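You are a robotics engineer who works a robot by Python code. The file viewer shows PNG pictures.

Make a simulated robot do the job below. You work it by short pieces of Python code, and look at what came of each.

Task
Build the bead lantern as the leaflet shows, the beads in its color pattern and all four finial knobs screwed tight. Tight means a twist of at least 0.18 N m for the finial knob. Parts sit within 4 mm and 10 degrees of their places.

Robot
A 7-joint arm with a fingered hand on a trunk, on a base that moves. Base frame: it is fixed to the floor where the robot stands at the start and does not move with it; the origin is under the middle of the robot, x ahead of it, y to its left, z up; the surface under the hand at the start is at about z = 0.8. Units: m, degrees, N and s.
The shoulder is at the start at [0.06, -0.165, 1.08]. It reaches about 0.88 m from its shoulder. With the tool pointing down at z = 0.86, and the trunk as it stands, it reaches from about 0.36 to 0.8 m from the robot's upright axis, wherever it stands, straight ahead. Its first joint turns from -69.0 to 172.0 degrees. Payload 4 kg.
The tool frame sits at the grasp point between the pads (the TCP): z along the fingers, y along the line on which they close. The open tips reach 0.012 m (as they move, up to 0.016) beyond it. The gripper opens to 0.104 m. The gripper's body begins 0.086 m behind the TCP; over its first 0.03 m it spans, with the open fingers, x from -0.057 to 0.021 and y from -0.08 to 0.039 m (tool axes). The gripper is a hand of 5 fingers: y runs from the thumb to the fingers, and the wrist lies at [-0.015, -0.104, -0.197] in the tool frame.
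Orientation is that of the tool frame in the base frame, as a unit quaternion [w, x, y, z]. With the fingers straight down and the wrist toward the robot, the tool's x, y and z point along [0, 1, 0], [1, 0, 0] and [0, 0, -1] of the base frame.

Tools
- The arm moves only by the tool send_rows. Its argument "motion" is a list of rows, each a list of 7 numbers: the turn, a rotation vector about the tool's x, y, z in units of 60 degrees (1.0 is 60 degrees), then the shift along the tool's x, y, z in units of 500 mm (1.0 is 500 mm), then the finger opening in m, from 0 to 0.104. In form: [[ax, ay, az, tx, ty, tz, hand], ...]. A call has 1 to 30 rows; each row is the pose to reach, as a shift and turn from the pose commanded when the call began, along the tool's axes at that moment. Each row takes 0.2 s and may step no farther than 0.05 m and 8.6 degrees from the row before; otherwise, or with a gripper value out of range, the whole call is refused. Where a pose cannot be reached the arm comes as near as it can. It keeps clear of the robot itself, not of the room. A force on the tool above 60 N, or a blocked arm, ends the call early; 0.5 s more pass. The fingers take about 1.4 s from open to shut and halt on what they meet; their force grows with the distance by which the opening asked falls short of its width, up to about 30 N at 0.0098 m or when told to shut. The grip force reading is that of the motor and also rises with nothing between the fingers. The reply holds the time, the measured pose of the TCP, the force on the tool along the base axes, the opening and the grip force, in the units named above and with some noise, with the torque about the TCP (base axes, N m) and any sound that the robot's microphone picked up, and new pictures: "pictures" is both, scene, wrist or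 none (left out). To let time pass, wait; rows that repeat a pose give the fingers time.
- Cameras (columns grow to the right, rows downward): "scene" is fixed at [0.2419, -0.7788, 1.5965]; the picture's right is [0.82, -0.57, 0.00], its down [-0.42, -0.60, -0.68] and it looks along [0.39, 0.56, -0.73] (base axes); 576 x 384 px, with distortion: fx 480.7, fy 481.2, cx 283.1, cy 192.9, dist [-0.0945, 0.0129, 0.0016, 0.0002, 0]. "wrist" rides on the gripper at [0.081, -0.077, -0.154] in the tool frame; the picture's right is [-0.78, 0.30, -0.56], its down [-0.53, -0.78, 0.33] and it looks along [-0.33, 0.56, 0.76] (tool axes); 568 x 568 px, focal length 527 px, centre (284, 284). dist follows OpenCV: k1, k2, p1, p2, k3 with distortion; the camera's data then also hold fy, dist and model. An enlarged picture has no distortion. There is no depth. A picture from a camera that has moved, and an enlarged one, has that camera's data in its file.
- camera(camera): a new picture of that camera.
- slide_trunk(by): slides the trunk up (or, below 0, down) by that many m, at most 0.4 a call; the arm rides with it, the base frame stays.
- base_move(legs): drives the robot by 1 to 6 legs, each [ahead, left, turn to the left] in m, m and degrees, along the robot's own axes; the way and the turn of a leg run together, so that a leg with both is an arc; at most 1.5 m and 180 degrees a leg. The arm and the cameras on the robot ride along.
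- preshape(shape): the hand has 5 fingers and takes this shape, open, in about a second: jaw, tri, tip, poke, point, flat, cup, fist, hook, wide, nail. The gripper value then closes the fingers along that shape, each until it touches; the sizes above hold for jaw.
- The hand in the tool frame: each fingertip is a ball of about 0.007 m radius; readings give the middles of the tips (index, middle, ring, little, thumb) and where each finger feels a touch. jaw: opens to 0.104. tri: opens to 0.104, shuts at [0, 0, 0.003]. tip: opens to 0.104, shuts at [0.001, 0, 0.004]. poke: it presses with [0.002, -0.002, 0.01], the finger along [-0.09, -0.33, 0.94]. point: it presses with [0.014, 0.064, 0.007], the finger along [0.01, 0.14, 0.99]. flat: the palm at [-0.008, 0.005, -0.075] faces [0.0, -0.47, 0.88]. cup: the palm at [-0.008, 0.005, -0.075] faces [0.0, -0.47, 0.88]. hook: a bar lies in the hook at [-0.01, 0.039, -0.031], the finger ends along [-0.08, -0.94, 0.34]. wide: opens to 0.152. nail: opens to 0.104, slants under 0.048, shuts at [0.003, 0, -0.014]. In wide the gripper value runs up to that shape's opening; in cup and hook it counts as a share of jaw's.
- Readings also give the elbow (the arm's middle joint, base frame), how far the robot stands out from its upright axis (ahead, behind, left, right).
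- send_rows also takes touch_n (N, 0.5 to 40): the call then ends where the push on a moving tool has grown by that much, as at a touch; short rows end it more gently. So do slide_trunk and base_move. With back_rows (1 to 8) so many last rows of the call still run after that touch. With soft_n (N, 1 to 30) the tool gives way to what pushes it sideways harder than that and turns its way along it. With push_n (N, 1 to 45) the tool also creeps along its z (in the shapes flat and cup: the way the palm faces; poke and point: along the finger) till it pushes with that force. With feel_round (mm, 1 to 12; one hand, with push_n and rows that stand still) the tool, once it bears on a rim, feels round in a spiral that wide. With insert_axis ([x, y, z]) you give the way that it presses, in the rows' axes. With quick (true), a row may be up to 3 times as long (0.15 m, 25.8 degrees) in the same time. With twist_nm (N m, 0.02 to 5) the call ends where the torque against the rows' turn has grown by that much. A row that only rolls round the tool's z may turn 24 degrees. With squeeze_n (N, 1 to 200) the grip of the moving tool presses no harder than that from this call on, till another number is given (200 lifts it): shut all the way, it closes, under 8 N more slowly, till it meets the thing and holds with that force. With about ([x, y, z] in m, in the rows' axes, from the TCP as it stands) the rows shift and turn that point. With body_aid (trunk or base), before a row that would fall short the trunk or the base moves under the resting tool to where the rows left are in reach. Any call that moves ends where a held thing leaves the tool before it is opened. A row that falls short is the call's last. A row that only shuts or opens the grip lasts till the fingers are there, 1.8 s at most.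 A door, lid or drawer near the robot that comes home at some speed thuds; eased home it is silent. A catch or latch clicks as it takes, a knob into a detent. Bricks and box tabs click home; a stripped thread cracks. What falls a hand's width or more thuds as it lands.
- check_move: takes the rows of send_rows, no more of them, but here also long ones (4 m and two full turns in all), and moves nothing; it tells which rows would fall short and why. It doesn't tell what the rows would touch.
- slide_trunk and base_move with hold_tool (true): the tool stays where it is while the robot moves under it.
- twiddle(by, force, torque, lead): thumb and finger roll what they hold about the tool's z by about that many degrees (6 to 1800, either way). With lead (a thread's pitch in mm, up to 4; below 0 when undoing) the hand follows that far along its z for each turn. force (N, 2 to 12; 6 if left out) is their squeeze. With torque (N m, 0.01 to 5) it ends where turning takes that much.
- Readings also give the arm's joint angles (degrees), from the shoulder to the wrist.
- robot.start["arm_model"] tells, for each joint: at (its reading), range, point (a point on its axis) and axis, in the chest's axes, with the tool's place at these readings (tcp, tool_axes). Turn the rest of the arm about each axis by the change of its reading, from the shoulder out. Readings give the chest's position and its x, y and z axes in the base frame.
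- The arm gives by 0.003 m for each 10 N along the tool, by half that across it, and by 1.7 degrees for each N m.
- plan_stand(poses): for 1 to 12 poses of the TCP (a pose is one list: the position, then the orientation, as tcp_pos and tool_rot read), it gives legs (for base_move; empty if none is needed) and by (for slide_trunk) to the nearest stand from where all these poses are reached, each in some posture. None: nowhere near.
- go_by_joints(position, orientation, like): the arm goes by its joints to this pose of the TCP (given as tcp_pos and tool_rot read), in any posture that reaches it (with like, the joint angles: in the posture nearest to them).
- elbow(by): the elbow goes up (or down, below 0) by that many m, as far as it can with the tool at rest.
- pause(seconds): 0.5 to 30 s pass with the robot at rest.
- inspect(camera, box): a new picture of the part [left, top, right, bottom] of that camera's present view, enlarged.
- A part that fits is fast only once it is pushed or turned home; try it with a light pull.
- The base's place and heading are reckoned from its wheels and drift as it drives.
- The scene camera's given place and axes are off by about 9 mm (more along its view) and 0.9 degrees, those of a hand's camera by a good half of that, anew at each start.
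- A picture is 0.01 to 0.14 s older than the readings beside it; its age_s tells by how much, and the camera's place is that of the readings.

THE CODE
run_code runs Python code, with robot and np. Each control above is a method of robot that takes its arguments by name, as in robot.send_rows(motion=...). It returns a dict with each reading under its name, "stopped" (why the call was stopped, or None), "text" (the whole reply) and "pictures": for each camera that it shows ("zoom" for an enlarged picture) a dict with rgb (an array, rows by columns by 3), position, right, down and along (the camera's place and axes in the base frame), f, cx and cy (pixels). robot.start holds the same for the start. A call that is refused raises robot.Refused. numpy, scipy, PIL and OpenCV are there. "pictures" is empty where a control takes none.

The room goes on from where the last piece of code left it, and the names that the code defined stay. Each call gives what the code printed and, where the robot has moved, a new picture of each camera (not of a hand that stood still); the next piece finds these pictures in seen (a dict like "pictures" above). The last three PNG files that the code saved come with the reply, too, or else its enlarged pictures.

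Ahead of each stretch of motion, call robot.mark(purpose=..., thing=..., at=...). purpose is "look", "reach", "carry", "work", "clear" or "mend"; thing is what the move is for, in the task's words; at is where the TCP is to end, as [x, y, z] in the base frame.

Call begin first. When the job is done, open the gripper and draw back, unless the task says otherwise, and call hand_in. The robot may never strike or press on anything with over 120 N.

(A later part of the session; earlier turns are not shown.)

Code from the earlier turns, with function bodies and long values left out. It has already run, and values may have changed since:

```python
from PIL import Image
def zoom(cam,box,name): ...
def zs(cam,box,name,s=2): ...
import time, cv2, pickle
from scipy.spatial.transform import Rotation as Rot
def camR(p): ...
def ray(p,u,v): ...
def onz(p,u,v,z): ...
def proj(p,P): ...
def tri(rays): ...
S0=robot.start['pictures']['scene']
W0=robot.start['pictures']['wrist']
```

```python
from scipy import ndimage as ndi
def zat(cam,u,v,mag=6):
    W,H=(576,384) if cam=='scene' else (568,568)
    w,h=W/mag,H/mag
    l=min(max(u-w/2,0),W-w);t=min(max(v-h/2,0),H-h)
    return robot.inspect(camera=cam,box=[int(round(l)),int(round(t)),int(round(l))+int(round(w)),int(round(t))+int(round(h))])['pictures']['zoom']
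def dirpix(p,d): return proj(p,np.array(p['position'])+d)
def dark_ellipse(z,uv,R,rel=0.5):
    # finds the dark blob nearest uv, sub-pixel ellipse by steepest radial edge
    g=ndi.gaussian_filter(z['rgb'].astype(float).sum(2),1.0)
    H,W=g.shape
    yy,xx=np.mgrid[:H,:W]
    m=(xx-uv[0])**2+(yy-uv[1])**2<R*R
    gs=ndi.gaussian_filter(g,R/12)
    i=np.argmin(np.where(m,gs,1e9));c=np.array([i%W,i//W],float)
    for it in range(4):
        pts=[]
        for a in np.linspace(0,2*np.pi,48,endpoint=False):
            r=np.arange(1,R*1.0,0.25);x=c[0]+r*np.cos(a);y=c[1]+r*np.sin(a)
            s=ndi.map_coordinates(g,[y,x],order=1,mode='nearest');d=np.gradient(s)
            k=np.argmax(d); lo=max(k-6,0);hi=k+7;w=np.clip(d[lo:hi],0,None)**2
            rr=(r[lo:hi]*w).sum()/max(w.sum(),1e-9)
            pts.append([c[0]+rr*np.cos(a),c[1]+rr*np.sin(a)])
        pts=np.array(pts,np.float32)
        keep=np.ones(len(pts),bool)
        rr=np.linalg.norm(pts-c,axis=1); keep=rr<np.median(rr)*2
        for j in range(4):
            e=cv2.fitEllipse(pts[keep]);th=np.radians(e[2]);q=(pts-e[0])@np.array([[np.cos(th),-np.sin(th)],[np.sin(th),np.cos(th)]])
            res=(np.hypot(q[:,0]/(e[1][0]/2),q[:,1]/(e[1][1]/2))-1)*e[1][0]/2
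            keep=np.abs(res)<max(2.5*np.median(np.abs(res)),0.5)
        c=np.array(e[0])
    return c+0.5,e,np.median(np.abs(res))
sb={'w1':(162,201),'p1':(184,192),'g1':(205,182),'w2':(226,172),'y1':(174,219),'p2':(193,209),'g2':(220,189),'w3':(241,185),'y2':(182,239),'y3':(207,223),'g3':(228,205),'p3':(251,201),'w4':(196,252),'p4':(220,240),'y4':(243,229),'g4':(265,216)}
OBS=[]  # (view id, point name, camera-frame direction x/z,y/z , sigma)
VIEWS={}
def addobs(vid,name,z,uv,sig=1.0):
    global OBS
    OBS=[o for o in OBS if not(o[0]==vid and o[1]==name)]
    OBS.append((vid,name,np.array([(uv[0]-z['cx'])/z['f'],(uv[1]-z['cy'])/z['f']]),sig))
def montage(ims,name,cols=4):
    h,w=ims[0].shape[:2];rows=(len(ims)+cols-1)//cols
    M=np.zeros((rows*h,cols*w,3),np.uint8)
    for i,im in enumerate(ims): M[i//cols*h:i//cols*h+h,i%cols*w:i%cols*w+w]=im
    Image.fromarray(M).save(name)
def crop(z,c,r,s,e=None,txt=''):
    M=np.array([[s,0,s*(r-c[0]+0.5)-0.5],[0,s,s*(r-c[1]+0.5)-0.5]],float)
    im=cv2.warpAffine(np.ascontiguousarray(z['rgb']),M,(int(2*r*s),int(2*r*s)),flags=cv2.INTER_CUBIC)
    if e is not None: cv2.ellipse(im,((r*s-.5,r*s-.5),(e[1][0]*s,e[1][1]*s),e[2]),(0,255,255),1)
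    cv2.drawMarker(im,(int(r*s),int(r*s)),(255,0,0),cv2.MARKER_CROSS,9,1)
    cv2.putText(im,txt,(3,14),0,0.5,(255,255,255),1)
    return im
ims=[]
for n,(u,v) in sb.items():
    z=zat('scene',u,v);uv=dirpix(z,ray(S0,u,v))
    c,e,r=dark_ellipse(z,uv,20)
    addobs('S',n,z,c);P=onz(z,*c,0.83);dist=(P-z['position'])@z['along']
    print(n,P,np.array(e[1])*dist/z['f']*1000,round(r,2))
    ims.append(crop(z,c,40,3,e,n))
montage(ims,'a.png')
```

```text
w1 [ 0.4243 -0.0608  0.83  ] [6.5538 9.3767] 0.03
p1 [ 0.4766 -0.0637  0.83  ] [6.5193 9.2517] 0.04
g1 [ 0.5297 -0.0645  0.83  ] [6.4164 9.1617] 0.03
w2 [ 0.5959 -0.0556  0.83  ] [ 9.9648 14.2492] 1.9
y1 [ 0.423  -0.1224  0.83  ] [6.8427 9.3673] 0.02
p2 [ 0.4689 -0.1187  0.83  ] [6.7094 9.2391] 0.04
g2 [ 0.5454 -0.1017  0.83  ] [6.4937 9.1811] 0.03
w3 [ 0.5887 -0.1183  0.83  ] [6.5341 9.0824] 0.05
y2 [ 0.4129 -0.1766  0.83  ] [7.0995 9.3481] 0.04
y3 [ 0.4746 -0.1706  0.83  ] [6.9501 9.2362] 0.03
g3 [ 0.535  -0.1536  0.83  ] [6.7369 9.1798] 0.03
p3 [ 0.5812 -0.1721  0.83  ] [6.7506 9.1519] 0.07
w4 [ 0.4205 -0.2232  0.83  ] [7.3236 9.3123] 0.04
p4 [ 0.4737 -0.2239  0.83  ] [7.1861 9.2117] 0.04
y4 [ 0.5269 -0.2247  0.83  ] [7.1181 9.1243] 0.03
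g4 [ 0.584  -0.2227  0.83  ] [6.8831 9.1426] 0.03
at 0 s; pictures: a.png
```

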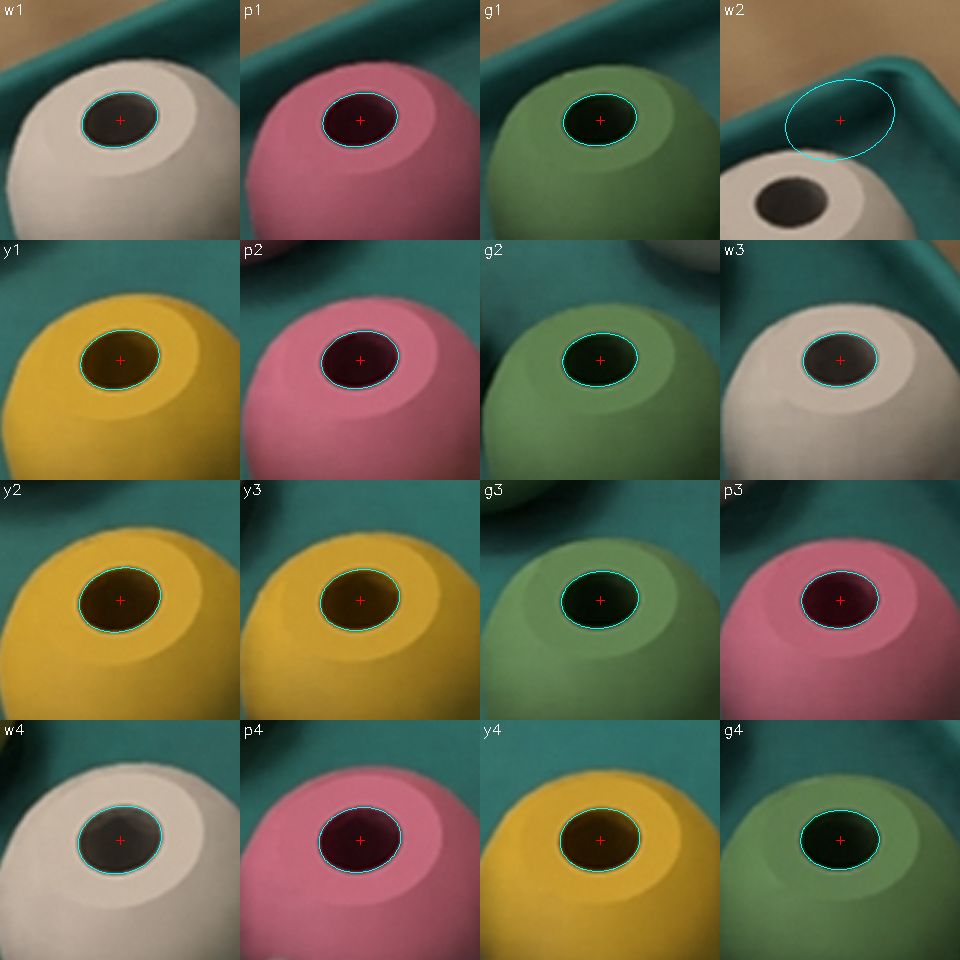

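```python
def bigpic(cam,base,box=None,mag=6):
    W,H=(576,384) if cam=='scene' else (568,568)
    if box is None: box=[0,0,W,H]
    F=base['f']*mag; ox=(base['cx']-box[0])*mag; oy=(base['cy']-box[1])*mag
    BW,BH=int((box[2]-box[0])*mag),int((box[3]-box[1])*mag)
    out=np.zeros((BH,BW,3),np.uint8); w,h=W/mag,H/mag
    nx=max(int(np.ceil((box[2]-box[0]-w)/(w*0.85)))+1,1);ny=max(int(np.ceil((box[3]-box[1]-h)/(h*0.85)))+1,1)
    for v in np.linspace(box[1]+h/2,box[3]-h/2,ny):
        for u in np.linspace(box[0]+w/2,box[2]-w/2,nx):
            z=zat(cam,u,v,mag); s=F/z['f']
            M=np.array([[s,0,ox+s*(0.5-z['cx'])-0.5],[0,s,oy+s*(0.5-z['cy'])-0.5]])
            im=cv2.warpAffine(np.ascontiguousarray(z['rgb']),M,(BW,BH),flags=cv2.INTER_CUBIC)
            mk=np.zeros(z['rgb'].shape[:2],np.uint8);mk[2:-2,2:-2]=1
            mk=cv2.warpAffine(mk,M,(BW,BH),flags=cv2.INTER_NEAREST)>0
            out[mk]=im[mk]
    return dict(rgb=out,f=F,cx=ox,cy=oy,position=z['position'],right=z['right'],down=z['down'],along=z['along'])
t=time.time()
SB=bigpic('scene',S0,[100,60,530,384]);WB0=bigpic('wrist',W0,[0,100,400,568])
print(time.time()-t,SB['rgb'].shape)
ims=[]
def hole(vid,n,B,base,u,v,R,zz=0.83):
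    uv=dirpix(B,ray(base,u,v)) if base is not None else np.array([u,v])
    x0,y0=int(max(uv[0]-3*R,0)),int(max(uv[1]-3*R,0))
    sub={'rgb':B['rgb'][y0:int(uv[1]+3*R),x0:int(uv[0]+3*R)]}
    c,e,r=dark_ellipse(sub,uv-[x0,y0],R);c=c+[x0,y0]
    if vid: addobs(vid,n,B,c)
    P=onz(B,*c,zz);dist=(P-B['position'])@B['along']
    print(n,P,np.array(e[1])*dist/B['f']*1000,round(r,2))
    ims.append(crop(B,c,2*R,60/R,e,n));return c
hole('S','w2',SB,S0,225,175,16)
for n,u,v in [('r1',144.5,149),('r2',187,131),('r3',210,156),('r4',166,177)]: hole('S',n,SB,S0,u,v,18,0.805)
hole('S','flower',SB,S0,329.5,258,14,0.81)
hole('S','cal2',SB,S0,450,205,12,0.81)
hole('S','cal1',SB,S0,386,155,12,0.81)
for n,u,v in [('p3',55,286),('g4',106,313),('y4',76,367),('p4',42,423),('w4',4,485),('g3',5,317)]: hole('W0',n,WB0,W0,u,v,40)
hole('W0','flower',WB0,W0,243,348,24,0.81)
montage(ims,'a.png')
```

```text
62.99568843841553 (1944, 2580, 3)
w2 [ 0.583  -0.0652  0.83  ] [6.3516 9.1028] 0.03
r1 [0.4649 0.1496 0.805 ] [ 6.5346 10.318 ] 0.04
r2 [0.5841 0.1523 0.805 ] [ 6.3633 10.1447] 0.03
r3 [0.5863 0.0328 0.805 ] [ 6.776  10.0617] 0.03
r4 [0.4672 0.0301 0.805 ] [ 6.9723 10.3299] 0.05
flower [ 0.6363 -0.3743  0.81  ] [5.3979 6.7519] 0.03
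cal2 [ 0.9457 -0.4162  0.81  ] [4.6101 7.071 ] 0.04
cal1 [ 0.9413 -0.2132  0.81  ] [4.1522 6.6617] 0.03
p3 [ 0.5682 -0.1798  0.83  ] [8.4418 9.7442] 0.04
g4 [ 0.5712 -0.229   0.83  ] [8.4818 9.2884] 0.05
y4 [ 0.5159 -0.231   0.83  ] [8.9379 9.5088] 0.08
p4 [ 0.4616 -0.2294  0.83  ] [4.0373 6.6749] 0.39
w4 [ 0.4129 -0.2251  0.83  ] [6.649  7.8061] 7.56
g3 [ 0.5199 -0.1567  0.83  ] [7.6182 9.534 ] 2.53
flower [ 0.6233 -0.3742  0.81  ] [5.538  6.6041] 0.05
at 0 s; pictures: a.png
```

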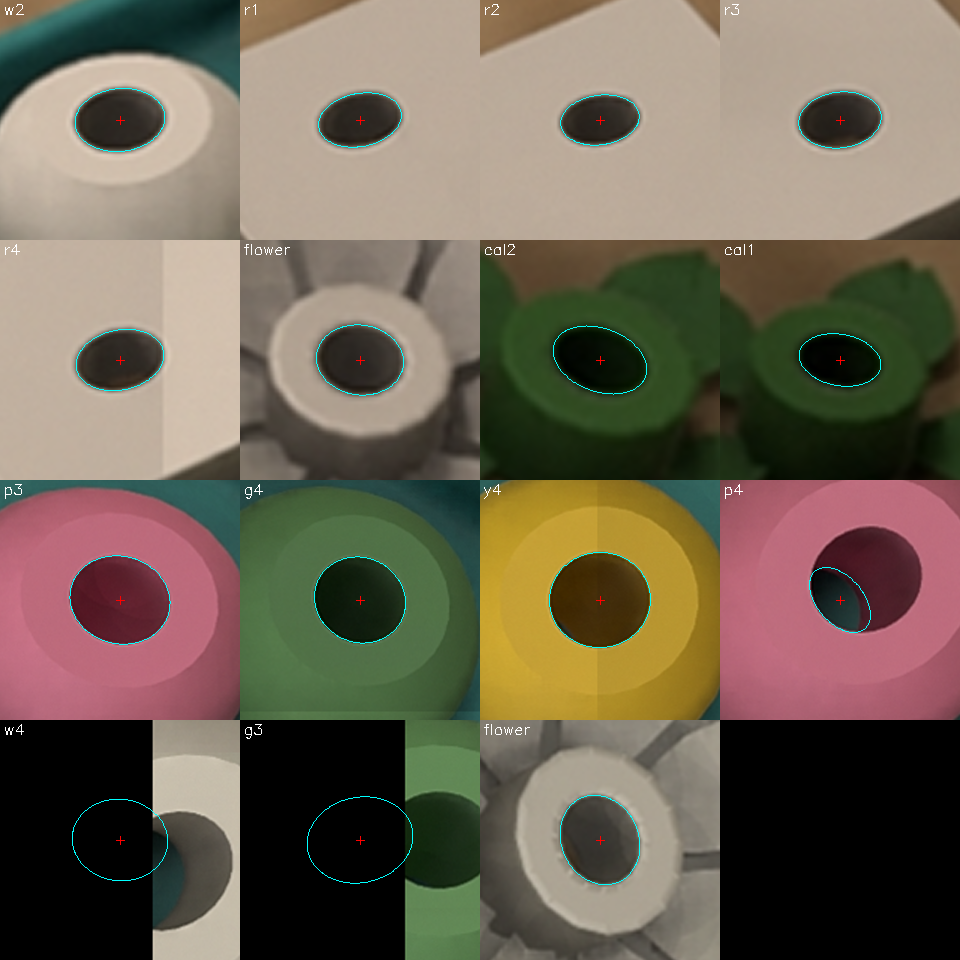

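```python
OBS=[o for o in OBS if not(o[0]=='W0' and o[1] in('p4','w4','g3'))]
def gridcrop(B,c,r,s,txt='',step=10):
    c=np.round(c).astype(int)
    M=np.array([[s,0,s*(r-c[0]+0.5)-0.5],[0,s,s*(r-c[1]+0.5)-0.5]],float)
    im=cv2.warpAffine(np.ascontiguousarray(B['rgb']),M,(int(2*r*s),int(2*r*s)),flags=cv2.INTER_CUBIC)
    for k in range(-r,r+1,step):
        p=int((r+k)*s); cv2.line(im,(p,0),(p,8),(0,255,255),1);cv2.line(im,(0,p),(8,p),(0,255,255),1)
    cv2.putText(im,txt+' %d,%d'%tuple(c),(10,22),0,0.5,(255,255,255),1)
    return im
ims=[]
for n,u,v in [('BL',275,217),('FL',216,251),('BR',315,265),('FR',253,300)]: ims.append(gridcrop(SB,dirpix(SB,ray(S0,u,v)),30,5,n))
for n,u,v in [('BLf',276,259),('FLf',223,290),('BRf',312,304),('FRf',256,338)]: ims.append(gridcrop(SB,dirpix(SB,ray(S0,u,v)),30,5,n))
for n,u,v in [('BL',240,378),('FL',175,539),('BLf',176,405),('FLf',116,534)]: ims.append(gridcrop(WB0,dirpix(WB0,ray(W0,u,v)),60,2.5,n))
montage(ims,'a.png')
```

```text
at 0 s; pictures: a.png
```

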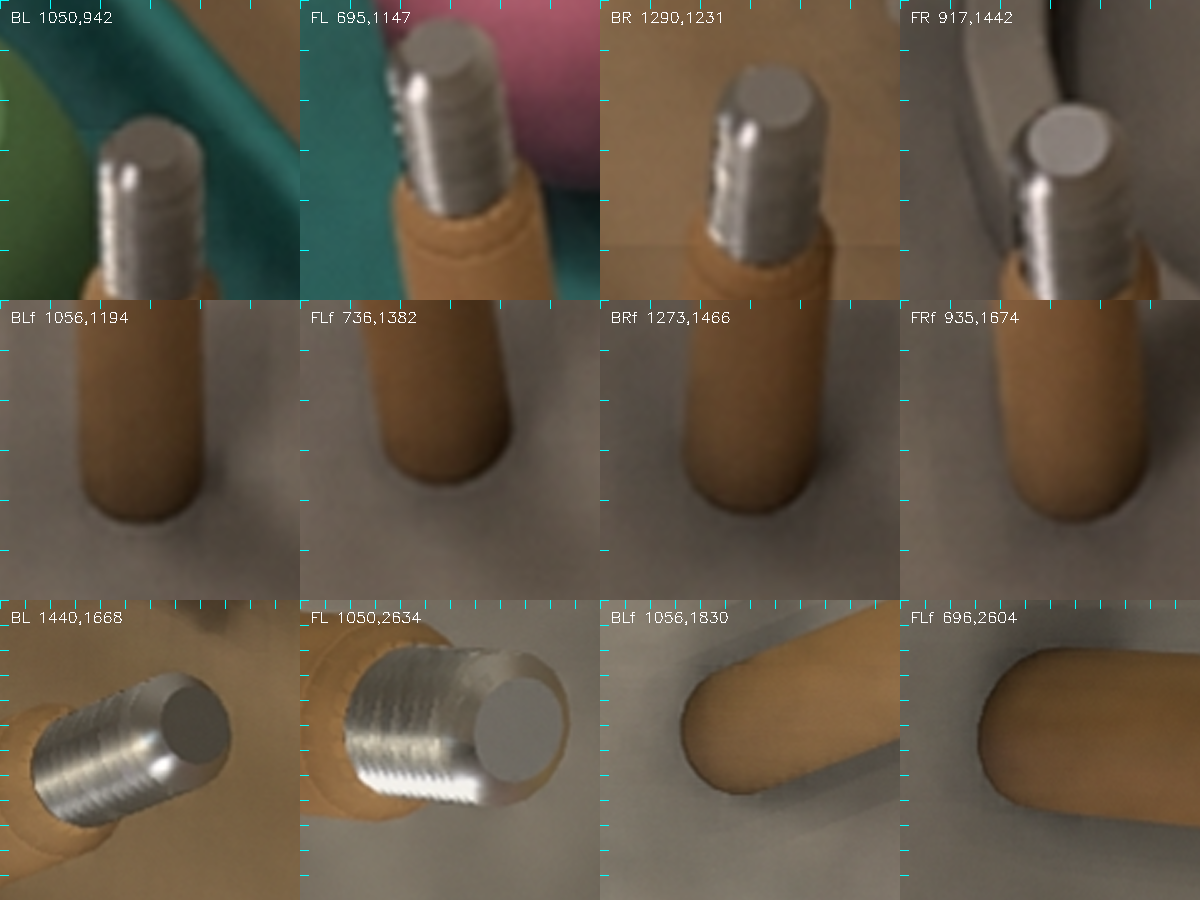

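```python
zs('scene',[0,180,306,384],'a.png')
for n,(u,v,z) in dict(edge1=(128,187,.8),edge2=(243,380,.8),edge3=(85,108,.8),leg=(123,209,0),wall=(513,240,.8),wall2=(400,143,.8)).items(): print(n,onz(S0,u,v,z))
R0=np.array([[0,1,0],[1,0,0],[0,0,-1.]]).T
def Rof(yaw=0,pitch=0,roll=0):
    # yaw about base z; pitch>0: fingers point forward (about the hand's own x); roll about the closing line
    return Rot.from_euler('z',yaw,degrees=True).as_matrix()@Rot.from_euler('y',-pitch,degrees=True).as_matrix()@Rot.from_euler('x',roll,degrees=True).as_matrix()@R0
def quat(R):
    q=Rot.from_matrix(R).as_quat(); return [float(q[3]),float(q[0]),float(q[1]),float(q[2])]
def pose(p,R): return [float(x) for x in p]+quat(R)
print(Rof(0,20))
for pit in (0,15,30):
    r=robot.plan_stand(poses=[pose([.94,-.3,.85],Rof(0,pit)),pose([.485,-.38,.87],Rof(-30,pit))]);print(pit,r['text'])
    r=robot.plan_stand(poses=[pose([.925,-.5,.81],Rof(-20,pit))]);print(pit,r['text'])
```

```text
edge1 [0.3823 0.0544 0.8   ]
edge2 [ 0.3663 -0.4813  0.8   ]
edge3 [0.3986 0.4147 0.8   ]
leg [0.4521 0.7754 0.    ]
wall [ 0.9902 -0.5567  0.8   ]
wall2 [ 1.009  -0.1931  0.8   ]
[[ 0.      0.9397  0.342 ]
 [ 1.      0.      0.    ]
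 [ 0.      0.342  -0.9397]]
0 legs: [[0.3, 0.075, 0.0]]
by: 0.0
0 legs: [[0.3, -0.075, 0.0]]
by: 0.0
15 legs: [[0.3, 0.15, 0.0]]
by: 0.0
15 legs: [[0.225, -0.15, 0.0]]
by: 0.0
30 legs: [[0.3, 0.15, 0.0]]
by: 0.0
30 legs: [[0.225, -0.075, 0.0]]
by: 0.0
at 0 s; pictures: scene, wrist, a.png
```

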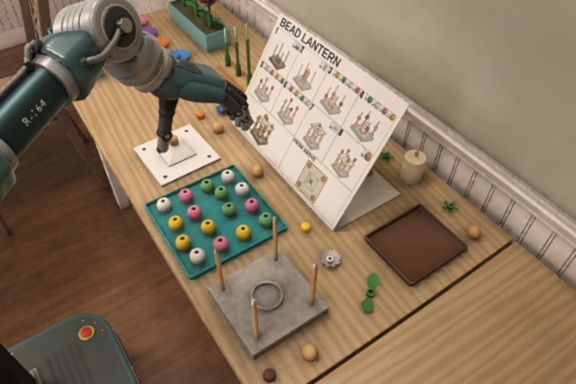

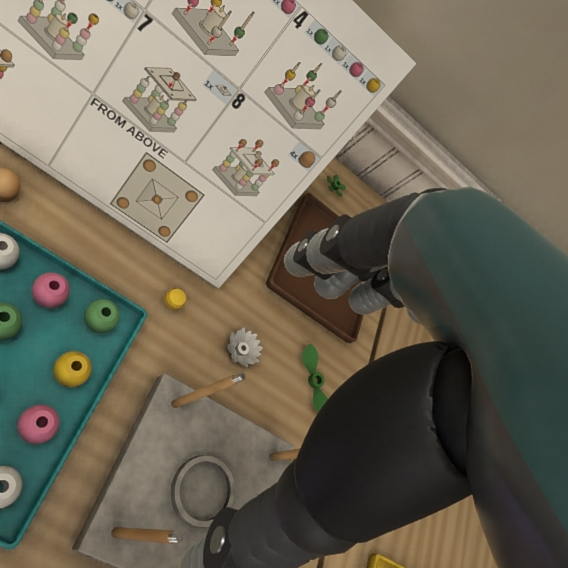

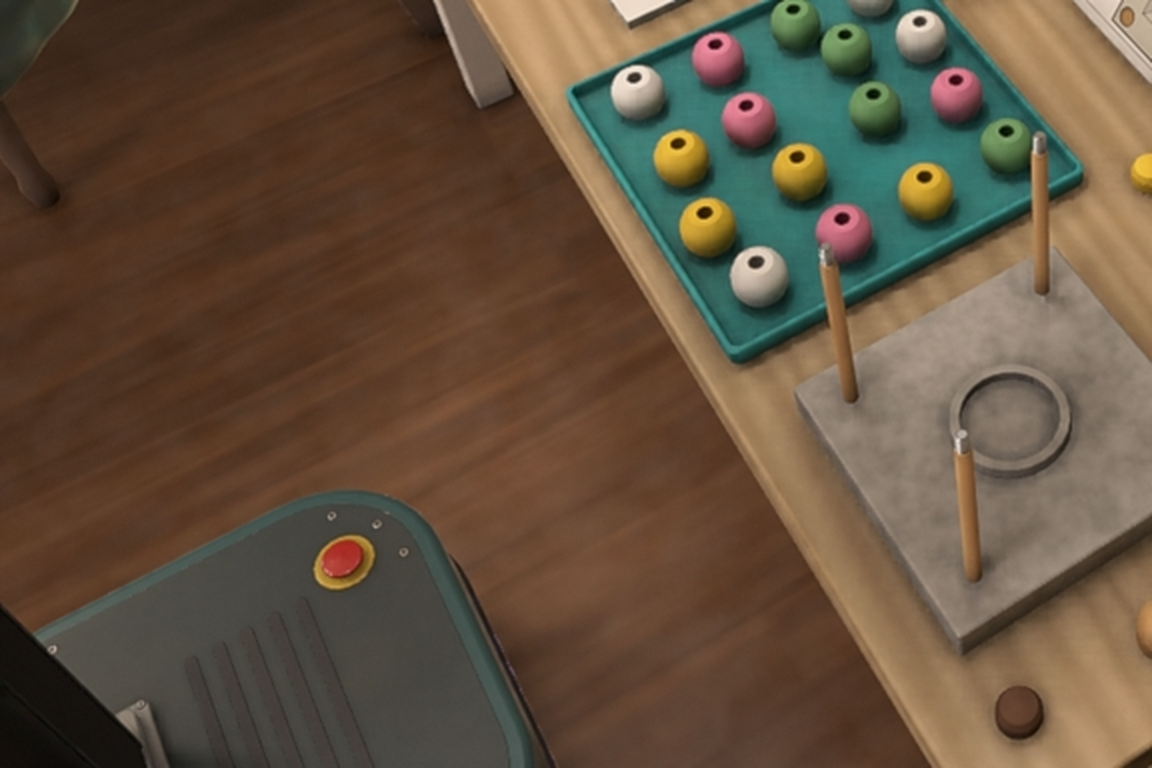

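```python
from scipy.optimize import least_squares
def circ3(P,r,n=np.array([0,0,1.]),N=72):
    n=np.array(n,float);n/=np.linalg.norm(n);a=np.cross(n,[0.3,0.9,0.1]);a/=np.linalg.norm(a);b=np.cross(n,a)
    t=np.linspace(0,2*np.pi,N,endpoint=False);return np.array(P)+r*(np.outer(np.cos(t),a)+np.outer(np.sin(t),b))
def projN(p,Ps):
    c=(np.array(Ps)-p['position'])@camR(p);return np.c_[p['cx']+p['f']*c[:,0]/c[:,2],p['cy']+p['f']*c[:,1]/c[:,2]]
def fitcirc(B,uv,P,r,search=4,n=(0,0,1),scale=True,sign=0,coarse=0):
    # shape of the circle from the model (at P), placed at uv, then moved onto the picture's edges
    sh=projN(B,circ3(P,r,n))-projN(B,[P])[0]
    tg=np.roll(sh,-1,0)-np.roll(sh,1,0);nr=np.c_[tg[:,1],-tg[:,0]];nr/=np.linalg.norm(nr,axis=1)[:,None]
    if (nr*sh).sum()<0:nr=-nr
    m=int(np.abs(sh).max()*1.3+search+coarse+8);x0,y0=int(max(uv[0]-m,0)),int(max(uv[1]-m,0))
    g=ndi.gaussian_filter(B['rgb'][y0:int(uv[1]+m),x0:int(uv[0]+m)].astype(float),(0.8,0.8,0))
    c=np.array(uv,float)-[x0,y0]-0.5;s=1.
    if coarse:
        gs=ndi.gaussian_filter(g.sum(2),1.0);gy,gx=np.gradient(gs)
        d=np.arange(-coarse,coarse+1);DX,DY=np.meshgrid(d,d)
        X=np.clip(np.round(c[0]+DX[...,None]+sh[:,0]).astype(int),0,gs.shape[1]-1);Y=np.clip(np.round(c[1]+DY[...,None]+sh[:,1]).astype(int),0,gs.shape[0]-1)
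        v=gx[Y,X]*nr[:,0]+gy[Y,X]*nr[:,1]; v=np.abs(v) if sign==0 else np.clip(sign*v,0,None)
        sc=np.sqrt(v).mean(2);i=np.unravel_index(np.argmax(sc),sc.shape);c=c+[DX[i],DY[i]]
    for it in range(5):
        sr=search if it<2 else min(search,2.5)
        t=np.arange(-sr,sr+.01,.25);Q=c+s*sh
        X=Q[:,0,None]+nr[:,0,None]*t;Y=Q[:,1,None]+nr[:,1,None]*t
        pr=np.stack([ndi.map_coordinates(g[...,k],[Y,X],order=1,mode='nearest') for k in range(3)],-1)
        d=np.gradient(pr,axis=1); d=np.linalg.norm(d,axis=2) if sign==0 else np.clip(sign*d.sum(2),0,None)
        k=d.argmax(1);pk=d.max(1);w=np.clip(d-0.6*pk[:,None],0,None)*(np.abs(np.arange(len(t))-k[:,None])<8)
        off=(w*t).sum(1)/(w.sum(1)+1e-9);wt=np.minimum(pk/(np.median(pk)+1e-9),1)*((k>0)&(k<len(t)-1))
        A=np.c_[nr,(nr*sh).sum(1)] if scale else nr
        w2=wt.copy()
        for j in range(6):
            x=np.linalg.lstsq(A*w2[:,None],off*w2,rcond=None)[0];res=off-A@x;w2=wt/(1+(res/0.5)**2)
        c=c+x[:2]
        if scale:s+=x[2]
    c=c+[x0,y0]+0.5
    return c,s,float(np.mean((np.abs(res)<0.7)&(wt>0.2))),s*sh
def showfit(B,c,sh,txt='',size=240):
    r=np.abs(sh).max()*2.2;s=size/2/r
    im=crop(B,c,r,s,None,txt);im=cv2.resize(im,(size,size))
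    for q in sh[::3]: cv2.circle(im,(int(size/2+q[0]*s),int(size/2+q[1]*s)),1,(0,255,255),-1)
    return im
ims=[]
for vid,B,n,uv,z,r in [('S',SB,'BL',(1050.6,940.6),.95,.002),('S',SB,'FL',(693.2,1126.6),.95,.002),('S',SB,'BR',(1294.6,1220.6),.95,.002),('S',SB,'FR',(920.6,1440),.95,.002),('W0',WB0,'BL',(1458,1658),.95,.002),('W0',WB0,'FL',(1077.2,2625.6),.95,.002),('W0',WB0,'p4',dirpix(WB0,ray(W0,43.3,422)),.83,.0046)]:
    c,s,q,sh=fitcirc(B,uv,onz(B,*uv,z),r,search=2.5 if n!='p4' else 8);print(vid,n,c-uv,s,q);ims.append(showfit(B,c,sh,n));addobs(vid,n,B,c)
for n,uv in [('BLf',(1054.6,1198.4)),('FLf',(735.4,1378)),('BRf',(1273.2,1467.4)),('FRf',(940.4,1675.8))]: addobs('S',n,SB,uv,3)
montage(ims,'a.png')
def q2R(q): return Rot.from_quat([q[1],q[2],q[3],q[0]]).as_matrix()
Rt=q2R(robot.start['tool_rot']);pt=np.array(robot.start['tcp_pos'])
print('mount',Rt.T@(W0['position']-pt),Rt.T@camR(W0))
print(W0['position'],WB0['position'],W0['right'],WB0['right'],seen['wrist']['position'],seen['wrist']['right'])
r=robot.camera(camera='wrist');print(r['text'],r.keys(),r['pictures']['wrist']['position'],r['pictures']['wrist']['right'])
```

```text
S BL [-0.3123  0.2733] 1.0645650405572453 0.6111111111111112
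S FL [-0.5052 -0.1126] 1.0135712543523303 0.7222222222222222
S BR [ 0.0269 -0.1819] 1.0129596332991981 0.8472222222222222
S FR [0.1984 0.0291] 1.02354235631923 0.9305555555555556
W0 BL [0.4029 0.3704] 0.9977216140554028 0.7222222222222222
W0 FL [0.2717 0.2514] 0.9876199302663663 0.8472222222222222
W0 p4 [-7.3017 -0.0416] 0.9856545520236119 1.0
mount [ 0.0815 -0.0761 -0.1545] [[-0.7755 -0.5362 -0.3333]
 [ 0.2978 -0.7762  0.5557]
 [-0.5566  0.3316  0.7616]]
[ 0.3748 -0.182   1.2904] [ 0.3748 -0.182   1.2904] [ 0.2986 -0.7763  0.5551] [ 0.2986 -0.7763  0.5551] [ 0.3748 -0.182   1.2904] [ 0.2986 -0.7763  0.5551]
taken dict_keys(['stopped', 'text', 'taken', 'pictures']) [ 0.3748 -0.182   1.2904] [ 0.2986 -0.7763  0.5551]
at 0 s; pictures: a.png
```

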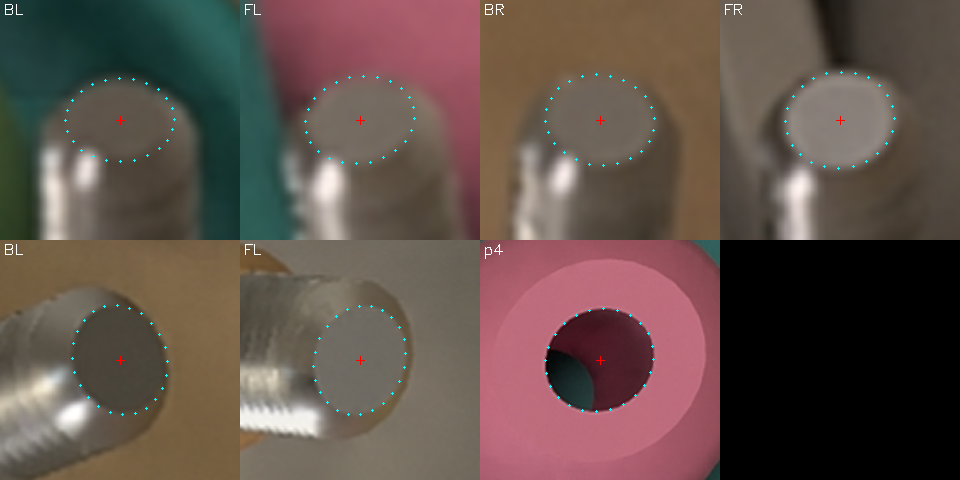

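```python
lib='''
def addview(vid,p,stand=0,kind='W'): VIEWS[vid]=dict(pos=np.array(p['position'],float),R=Rot.from_matrix(camR(p)).as_matrix(),stand=stand,kind=kind)
SQ={'BL':(1,1),'BR':(1,-1),'FR':(-1,-1),'FL':(-1,1),'r2':(1,1),'r3':(1,-1),'r4':(-1,-1),'r1':(-1,1)}
def rz(a): return np.array([[np.cos(a),-np.sin(a),0],[np.sin(a),np.cos(a),0],[0,0,1]])
def rv(v): return cv2.Rodrigues(np.array(v,float))[0]
PAR={}
def BA(verbose=True,skip=()):
    spec={}
    def add(k,x0,sig): spec[k]=(np.array(x0,float),np.array(sig,float)*np.ones(len(x0)))
    add('S',[0]*6,[.005,.005,.009,.01,.01,.01]);add('W',[0]*6,[.003,.003,.004,.0055,.0055,.0055])
    add('base',[.48,-.38,0,.95,.82],[1]*5);add('side',[.12],[.0003]);add('zb',[.83],[1]);add('roof',[.52,.09,0,.805],[1]*4)
    obs=[o for o in OBS if o[0] not in skip]
    for vid,V in VIEWS.items():
        if V['kind']=='W' and any(o[0]==vid for o in obs):
            add('v'+vid,[0]*6,[.0003]*3+[.001]*3)
            if V['stand']>0: add('st%d'%V['stand'],[0]*3,[.01,.01,.02])
    for vid,n,xy,sg in obs:
        if n in sb and n not in spec: add(n,[.5,-.15],[1,1])
        elif n not in sb and n[:2] not in SQ and n not in spec:
            V=VIEWS[vid];d=V['R']@np.r_[xy,1];add(n,V['pos']+d*(0.81-V['pos'][2])/d[2],[1,1,.1])
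    keys=list(spec);idx={};i=0
    for k in keys: idx[k]=slice(i,i+len(spec[k][0]));i+=len(spec[k][0])
    x0=np.concatenate([spec[k][0] for k in keys]);sg=np.concatenate([spec[k][1] for k in keys])
    xi=np.concatenate([PAR.get(k,spec[k][0]) for k in keys])
    def un(x): return {k:x[idx[k]] for k in keys}
    def f(x,detail=False):
        p=un(x);cams={v:viewpose(v,p) for v in {o[0] for o in obs}};out=[]
        for vid,n,xy,s in obs:
            o,R=cams[vid];c=R.T@(point(n,p)-o);out.append((c[:2]/c[2]-xy)*3000/(0.6*s))
        if detail:return out
        ex=[e(p) for e in EXTRA]
        return np.concatenate([np.ravel(out),(x-x0)/sg]+ex)
    r=least_squares(f,xi,x_scale=0.001,loss='soft_l1',f_scale=3);PAR.update(un(r.x))
    sd=un(np.sqrt(np.diag(np.linalg.inv(r.jac.T@r.jac))))
    if verbose:
        for k in keys:
            if k in('S','W','base','side','zb','roof') or k[:2]=='st': print(k,PAR[k],'+-',sd[k])
        print('cost',r.cost,len(obs),[(o[0],o[1],np.round(e,1).tolist()) for o,e in zip(obs,f(r.x,True)) if np.abs(e).max()>2.5])
        print('view noise',{k:np.round(PAR[k]/spec[k][1],1).tolist() for k in keys if k[0]=='v' and np.abs(PAR[k]/spec[k][1]).max()>1.8})
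    return sd
def standT(st,p):
    s=p.get('st%d'%st,np.zeros(3));c=np.array([.48,-.38,0]);R=rz(s[2]);return R,c-R@c+np.r_[s[:2],0]
def viewpose(vid,p):
    V=VIEWS[vid];o,R=V['pos'],V['R']
    if V['kind']=='S': return o+R@p['S'][:3],R@rv(p['S'][3:])
    o=o+R@p['W'][:3];R=R@rv(p['W'][3:]);v=p.get('v'+vid,np.zeros(6))
    piv=o+R[:,2]*0.18;o=piv+rv(v[3:])@(o-piv)+v[:3];R=rv(v[3:])@R
    A,b=standT(V['stand'],p);return A@o+b,A@R
def point(n,p=None):
    p=PAR if p is None else p
    if n in sb: return np.r_[p[n],p['zb']]
    if n[:2] in SQ:
        b=p['roof'] if n[0]=='r' else p['base'];q=rz(b[2])@np.r_[np.array(SQ[n[:2]])*p['side']/2,0]
        return q+[b[0],b[1],b[4] if n[-1]=='f' else b[3]]
    return p[n]
def tostand(P,st=None):
    A,b=standT(STAND if st is None else st,PAR);return A.T@(P-b)
def fix(z,cam,st=None):
    # picture with the camera's place corrected, in the frame of the present stand
    z=dict(z);o=np.array(z['position'],float);R=Rot.from_matrix(camR(z)).as_matrix();k='S' if cam=='scene' else 'W'
    o=o+R@PAR[k][:3];R=R@rv(PAR[k][3:])
    if cam=='scene':
        A,b=standT(STAND if st is None else st,PAR);o=A.T@(o-b);R=A.T@R
    z['position']=o;z['right'],z['down'],z['along']=R.T;return z
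'''
exec(lib);EXTRA=[];STAND=0
addview('S',S0,0,'S');addview('W0',W0)
sd=BA()
for n in list(sb)+['BL','BR','FR','FL','flower']:print(n,point(n))
```

```text
S [ 0.001   0.0087 -0.0037 -0.005  -0.0012 -0.0036] +- [0.0035 0.0032 0.0037 0.0017 0.0033 0.0034]
W [-0.0004 -0.0025 -0.0024  0.0025 -0.001   0.0022] +- [0.0028 0.0029 0.0035 0.0036 0.0033 0.004 ]
base [ 0.4774 -0.3878 -0.0034  0.9397  0.8078] +- [0.0031 0.0032 0.0045 0.0035 0.0037]
side [0.1199] +- [0.0003]
zb [0.8148] +- [0.0037]
roof [0.5192 0.0866 0.0241 0.7913] +- [0.0038 0.0036 0.0048 0.004 ]
cost 3.5653355210523294 38 []
view noise {}
w1 [ 0.4183 -0.0642  0.8148]
p1 [ 0.4711 -0.0671  0.8148]
g1 [ 0.5247 -0.0678  0.8148]
w2 [ 0.5786 -0.0684  0.8148]
y1 [ 0.4172 -0.1263  0.8148]
p2 [ 0.4636 -0.1225  0.8148]
g2 [ 0.5408 -0.1052  0.8148]
w3 [ 0.5847 -0.1218  0.8148]
y2 [ 0.4072 -0.1808  0.8148]
y3 [ 0.4697 -0.1746  0.8148]
g3 [ 0.5306 -0.1575  0.8148]
p3 [ 0.5774 -0.1759  0.8148]
w4 [ 0.4152 -0.2278  0.8148]
p4 [ 0.469  -0.2284  0.8148]
y4 [ 0.5229 -0.2291  0.8148]
g4 [ 0.5804 -0.227   0.8148]
BL [ 0.5375 -0.328   0.9397]
BR [ 0.5371 -0.4479  0.9397]
FR [ 0.4172 -0.4475  0.9397]
FL [ 0.4176 -0.3276  0.9397]
flower [ 0.6355 -0.3785  0.7919]
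at 0 s; pictures: none, as the robot has not moved
```

```python
def gc(B,base,u,v,r,s,txt=''): return gridcrop(B,dirpix(B,ray(base,u,v)),r,s,txt,20)
montage([gc(SB,S0,413,163,150,2,'candle'),gc(SB,S0,267,295,150,2,'ring'),gc(SB,S0,310,352,75,4,'knob'),gc(SB,S0,196,255,75,4,'bead')],'a.png',2)
SF=fix(SB,'scene');WF=fix(WB0,'wrist')
for n,a,b in [('leafBR',(334,230),(219,286)),('leafTR',(409,104),(415,63))]:
    print(n,tri([(fix(S0,'scene')['position'],ray(fix(S0,'scene'),*a)),(fix(W0,'wrist')['position'],ray(fix(W0,'wrist'),*b))]))
```

```text
leafBR (array([ 0.69  , -0.3231,  0.7873]), [np.float64(0.0007542096929336914), np.float64(0.0007542096929333979)])
leafTR (array([ 0.8409, -0.3252,  1.0569]), [np.float64(0.00025503989456225493), np.float64(0.0002550398945621305)])
at 0 s; pictures: a.png
```

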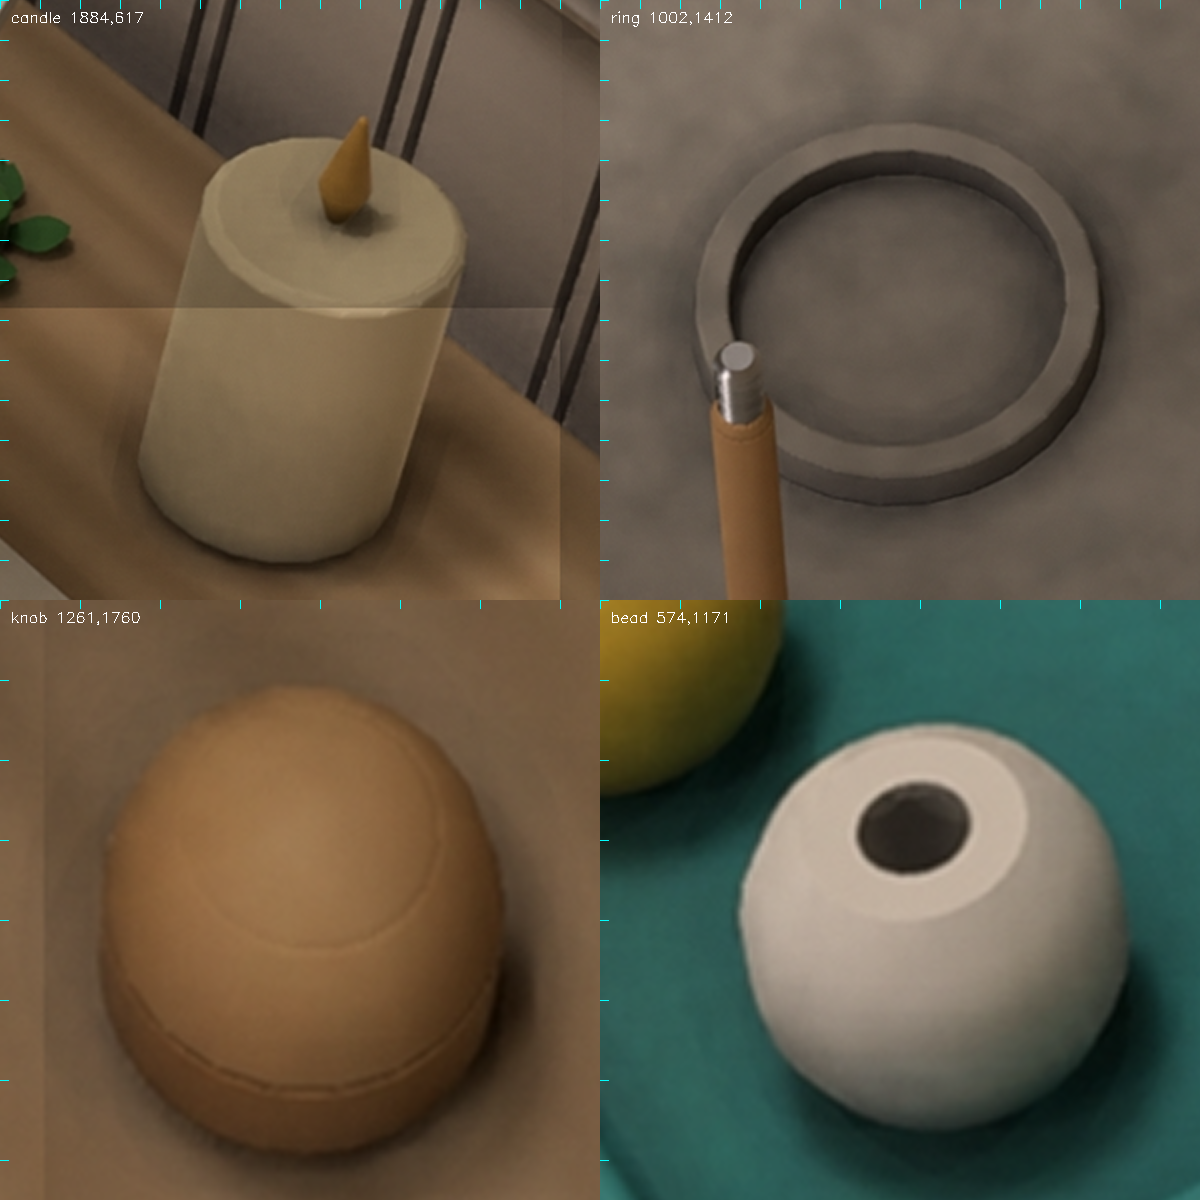

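```python
def overlay(B,curves,c,r,s,txt=''):
    im=gridcrop(B,c,r,s,txt,20);c=np.round(c)
    for cv_ in curves:
        q=(projN(B,cv_)-c+r)*s-0.5
        for a in q: 
            if 0<=a[0]<im.shape[1] and 0<=a[1]<im.shape[0]: cv2.circle(im,(int(round(a[0])),int(round(a[1]))),1,(0,255,255),-1)
    return im
def ontab(B,uv,P):  # height on the vertical through P whose picture is nearest uv
    zz=np.linspace(P[2]-.15,P[2]+.15,3001);q=projN(B,np.c_[np.full_like(zz,P[0]),np.full_like(zz,P[1]),zz]);i=np.argmin(np.linalg.norm(q-uv,axis=1));return zz[i],np.linalg.norm(q[i]-uv)
b=PAR['base'];C=np.array([b[0],b[1],b[4]+.005])
for r0 in(.0245,.0295):
    c,s,q,sh=fitcirc(SF,projN(SF,[C])[0],C,r0,search=8);print('ring',r0*s,ontab(SF,c,C),q)
# base corner
montage([gc(SB,S0,253,355,40,7.5,'corner'),gc(SB,S0,328,310,40,7.5,'corner'),gc(SB,S0,162,182,40,7.5,'roofc'),gc(SB,S0,175,142,60,5,'roofknob')],'a.png',2)
ct=np.array([1884+(334-300)/2,617+(222-300)/2]);cb=np.array([1884+(270-300)/2,617+(474-300)/2])
Pb=onz(SF,*cb,0.786);print(Pb,ontab(SF,ct,Pb))
```

```text
ring 0.025987648512321954 (np.float64(0.8149030051070264), np.float64(0.09503651849138998)) 0.9166666666666666
ring 0.02868576297600387 (np.float64(0.8112030051070265), np.float64(4.71217638280336)) 0.3055555555555556
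[ 0.9415 -0.3019  0.786 ] (np.float64(0.853), np.float64(3.2405538773485705))
at 0 s; pictures: a.png
```

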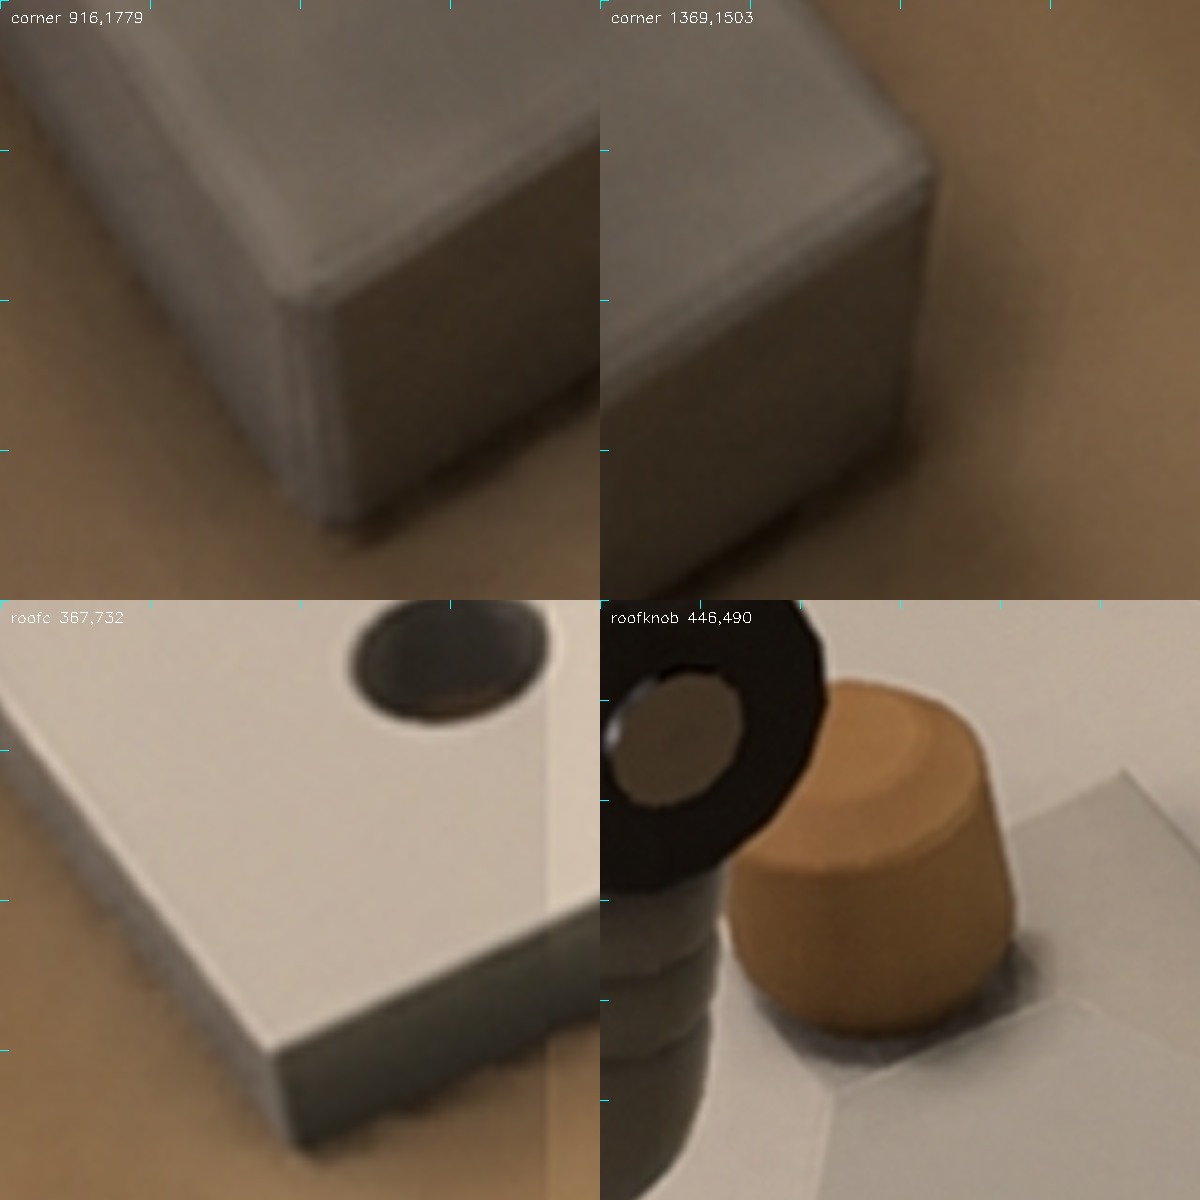

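```python
P=onz(SF,916+(305-300)/7.5,1779+(290-300)/7.5,PAR['base'][4]);print(P,ontab(SF,np.array([916+(335-300)/7.5,1779+(535-300)/7.5]),P))
P=onz(SF,367+(272-300)/7.5,732+(450-300)/7.5,PAR['roof'][3]);print(P,ontab(SF,np.array([367+(297-300)/7.5,732+(550-300)/7.5]),P))
ZT=0.7838
def lathe(P,prof,N=48): return [circ3(np.array(P)+[0,0,z],r,N=N) for r,z in prof]
Pc=onz(SF,*cb,ZT+.001);Pc[2]=ZT;print(Pc)
k1=onz(SF,1261,1760+(380-300)/4,ZT+.008);k1[2]=ZT;print(k1)
w4=point('w4')
montage([overlay(SF,lathe(Pc,[(.025,0.001),(.025,.067)]),np.array([1884,617]),150,2),
overlay(SF,lathe(np.r_[PAR['roof'][:2],PAR['roof'][3]],[(.011,.036),(.011,.054),(.007,.058)]),np.array([446,490]),60,5),
overlay(SF,lathe(k1,[(.012,0),(.014,.012),(.009,.028)]),np.array([1261,1760]),75,4),
overlay(SF,lathe(w4,[(.009,0),(.015,-.014),(.009,-.028)]),np.array([574,1171]),75,4)],'a.png',2)
```

```text
[ 0.3952 -0.4696  0.8078] (np.float64(0.7859030051070264), np.float64(0.6017455075518551))
[0.4409 0.0043 0.7913] (np.float64(0.7838651248705863), np.float64(0.23819448624505815))
[ 0.9426 -0.3012  0.7838]
[ 0.4797 -0.52    0.7838]
at 0 s; pictures: a.png
```

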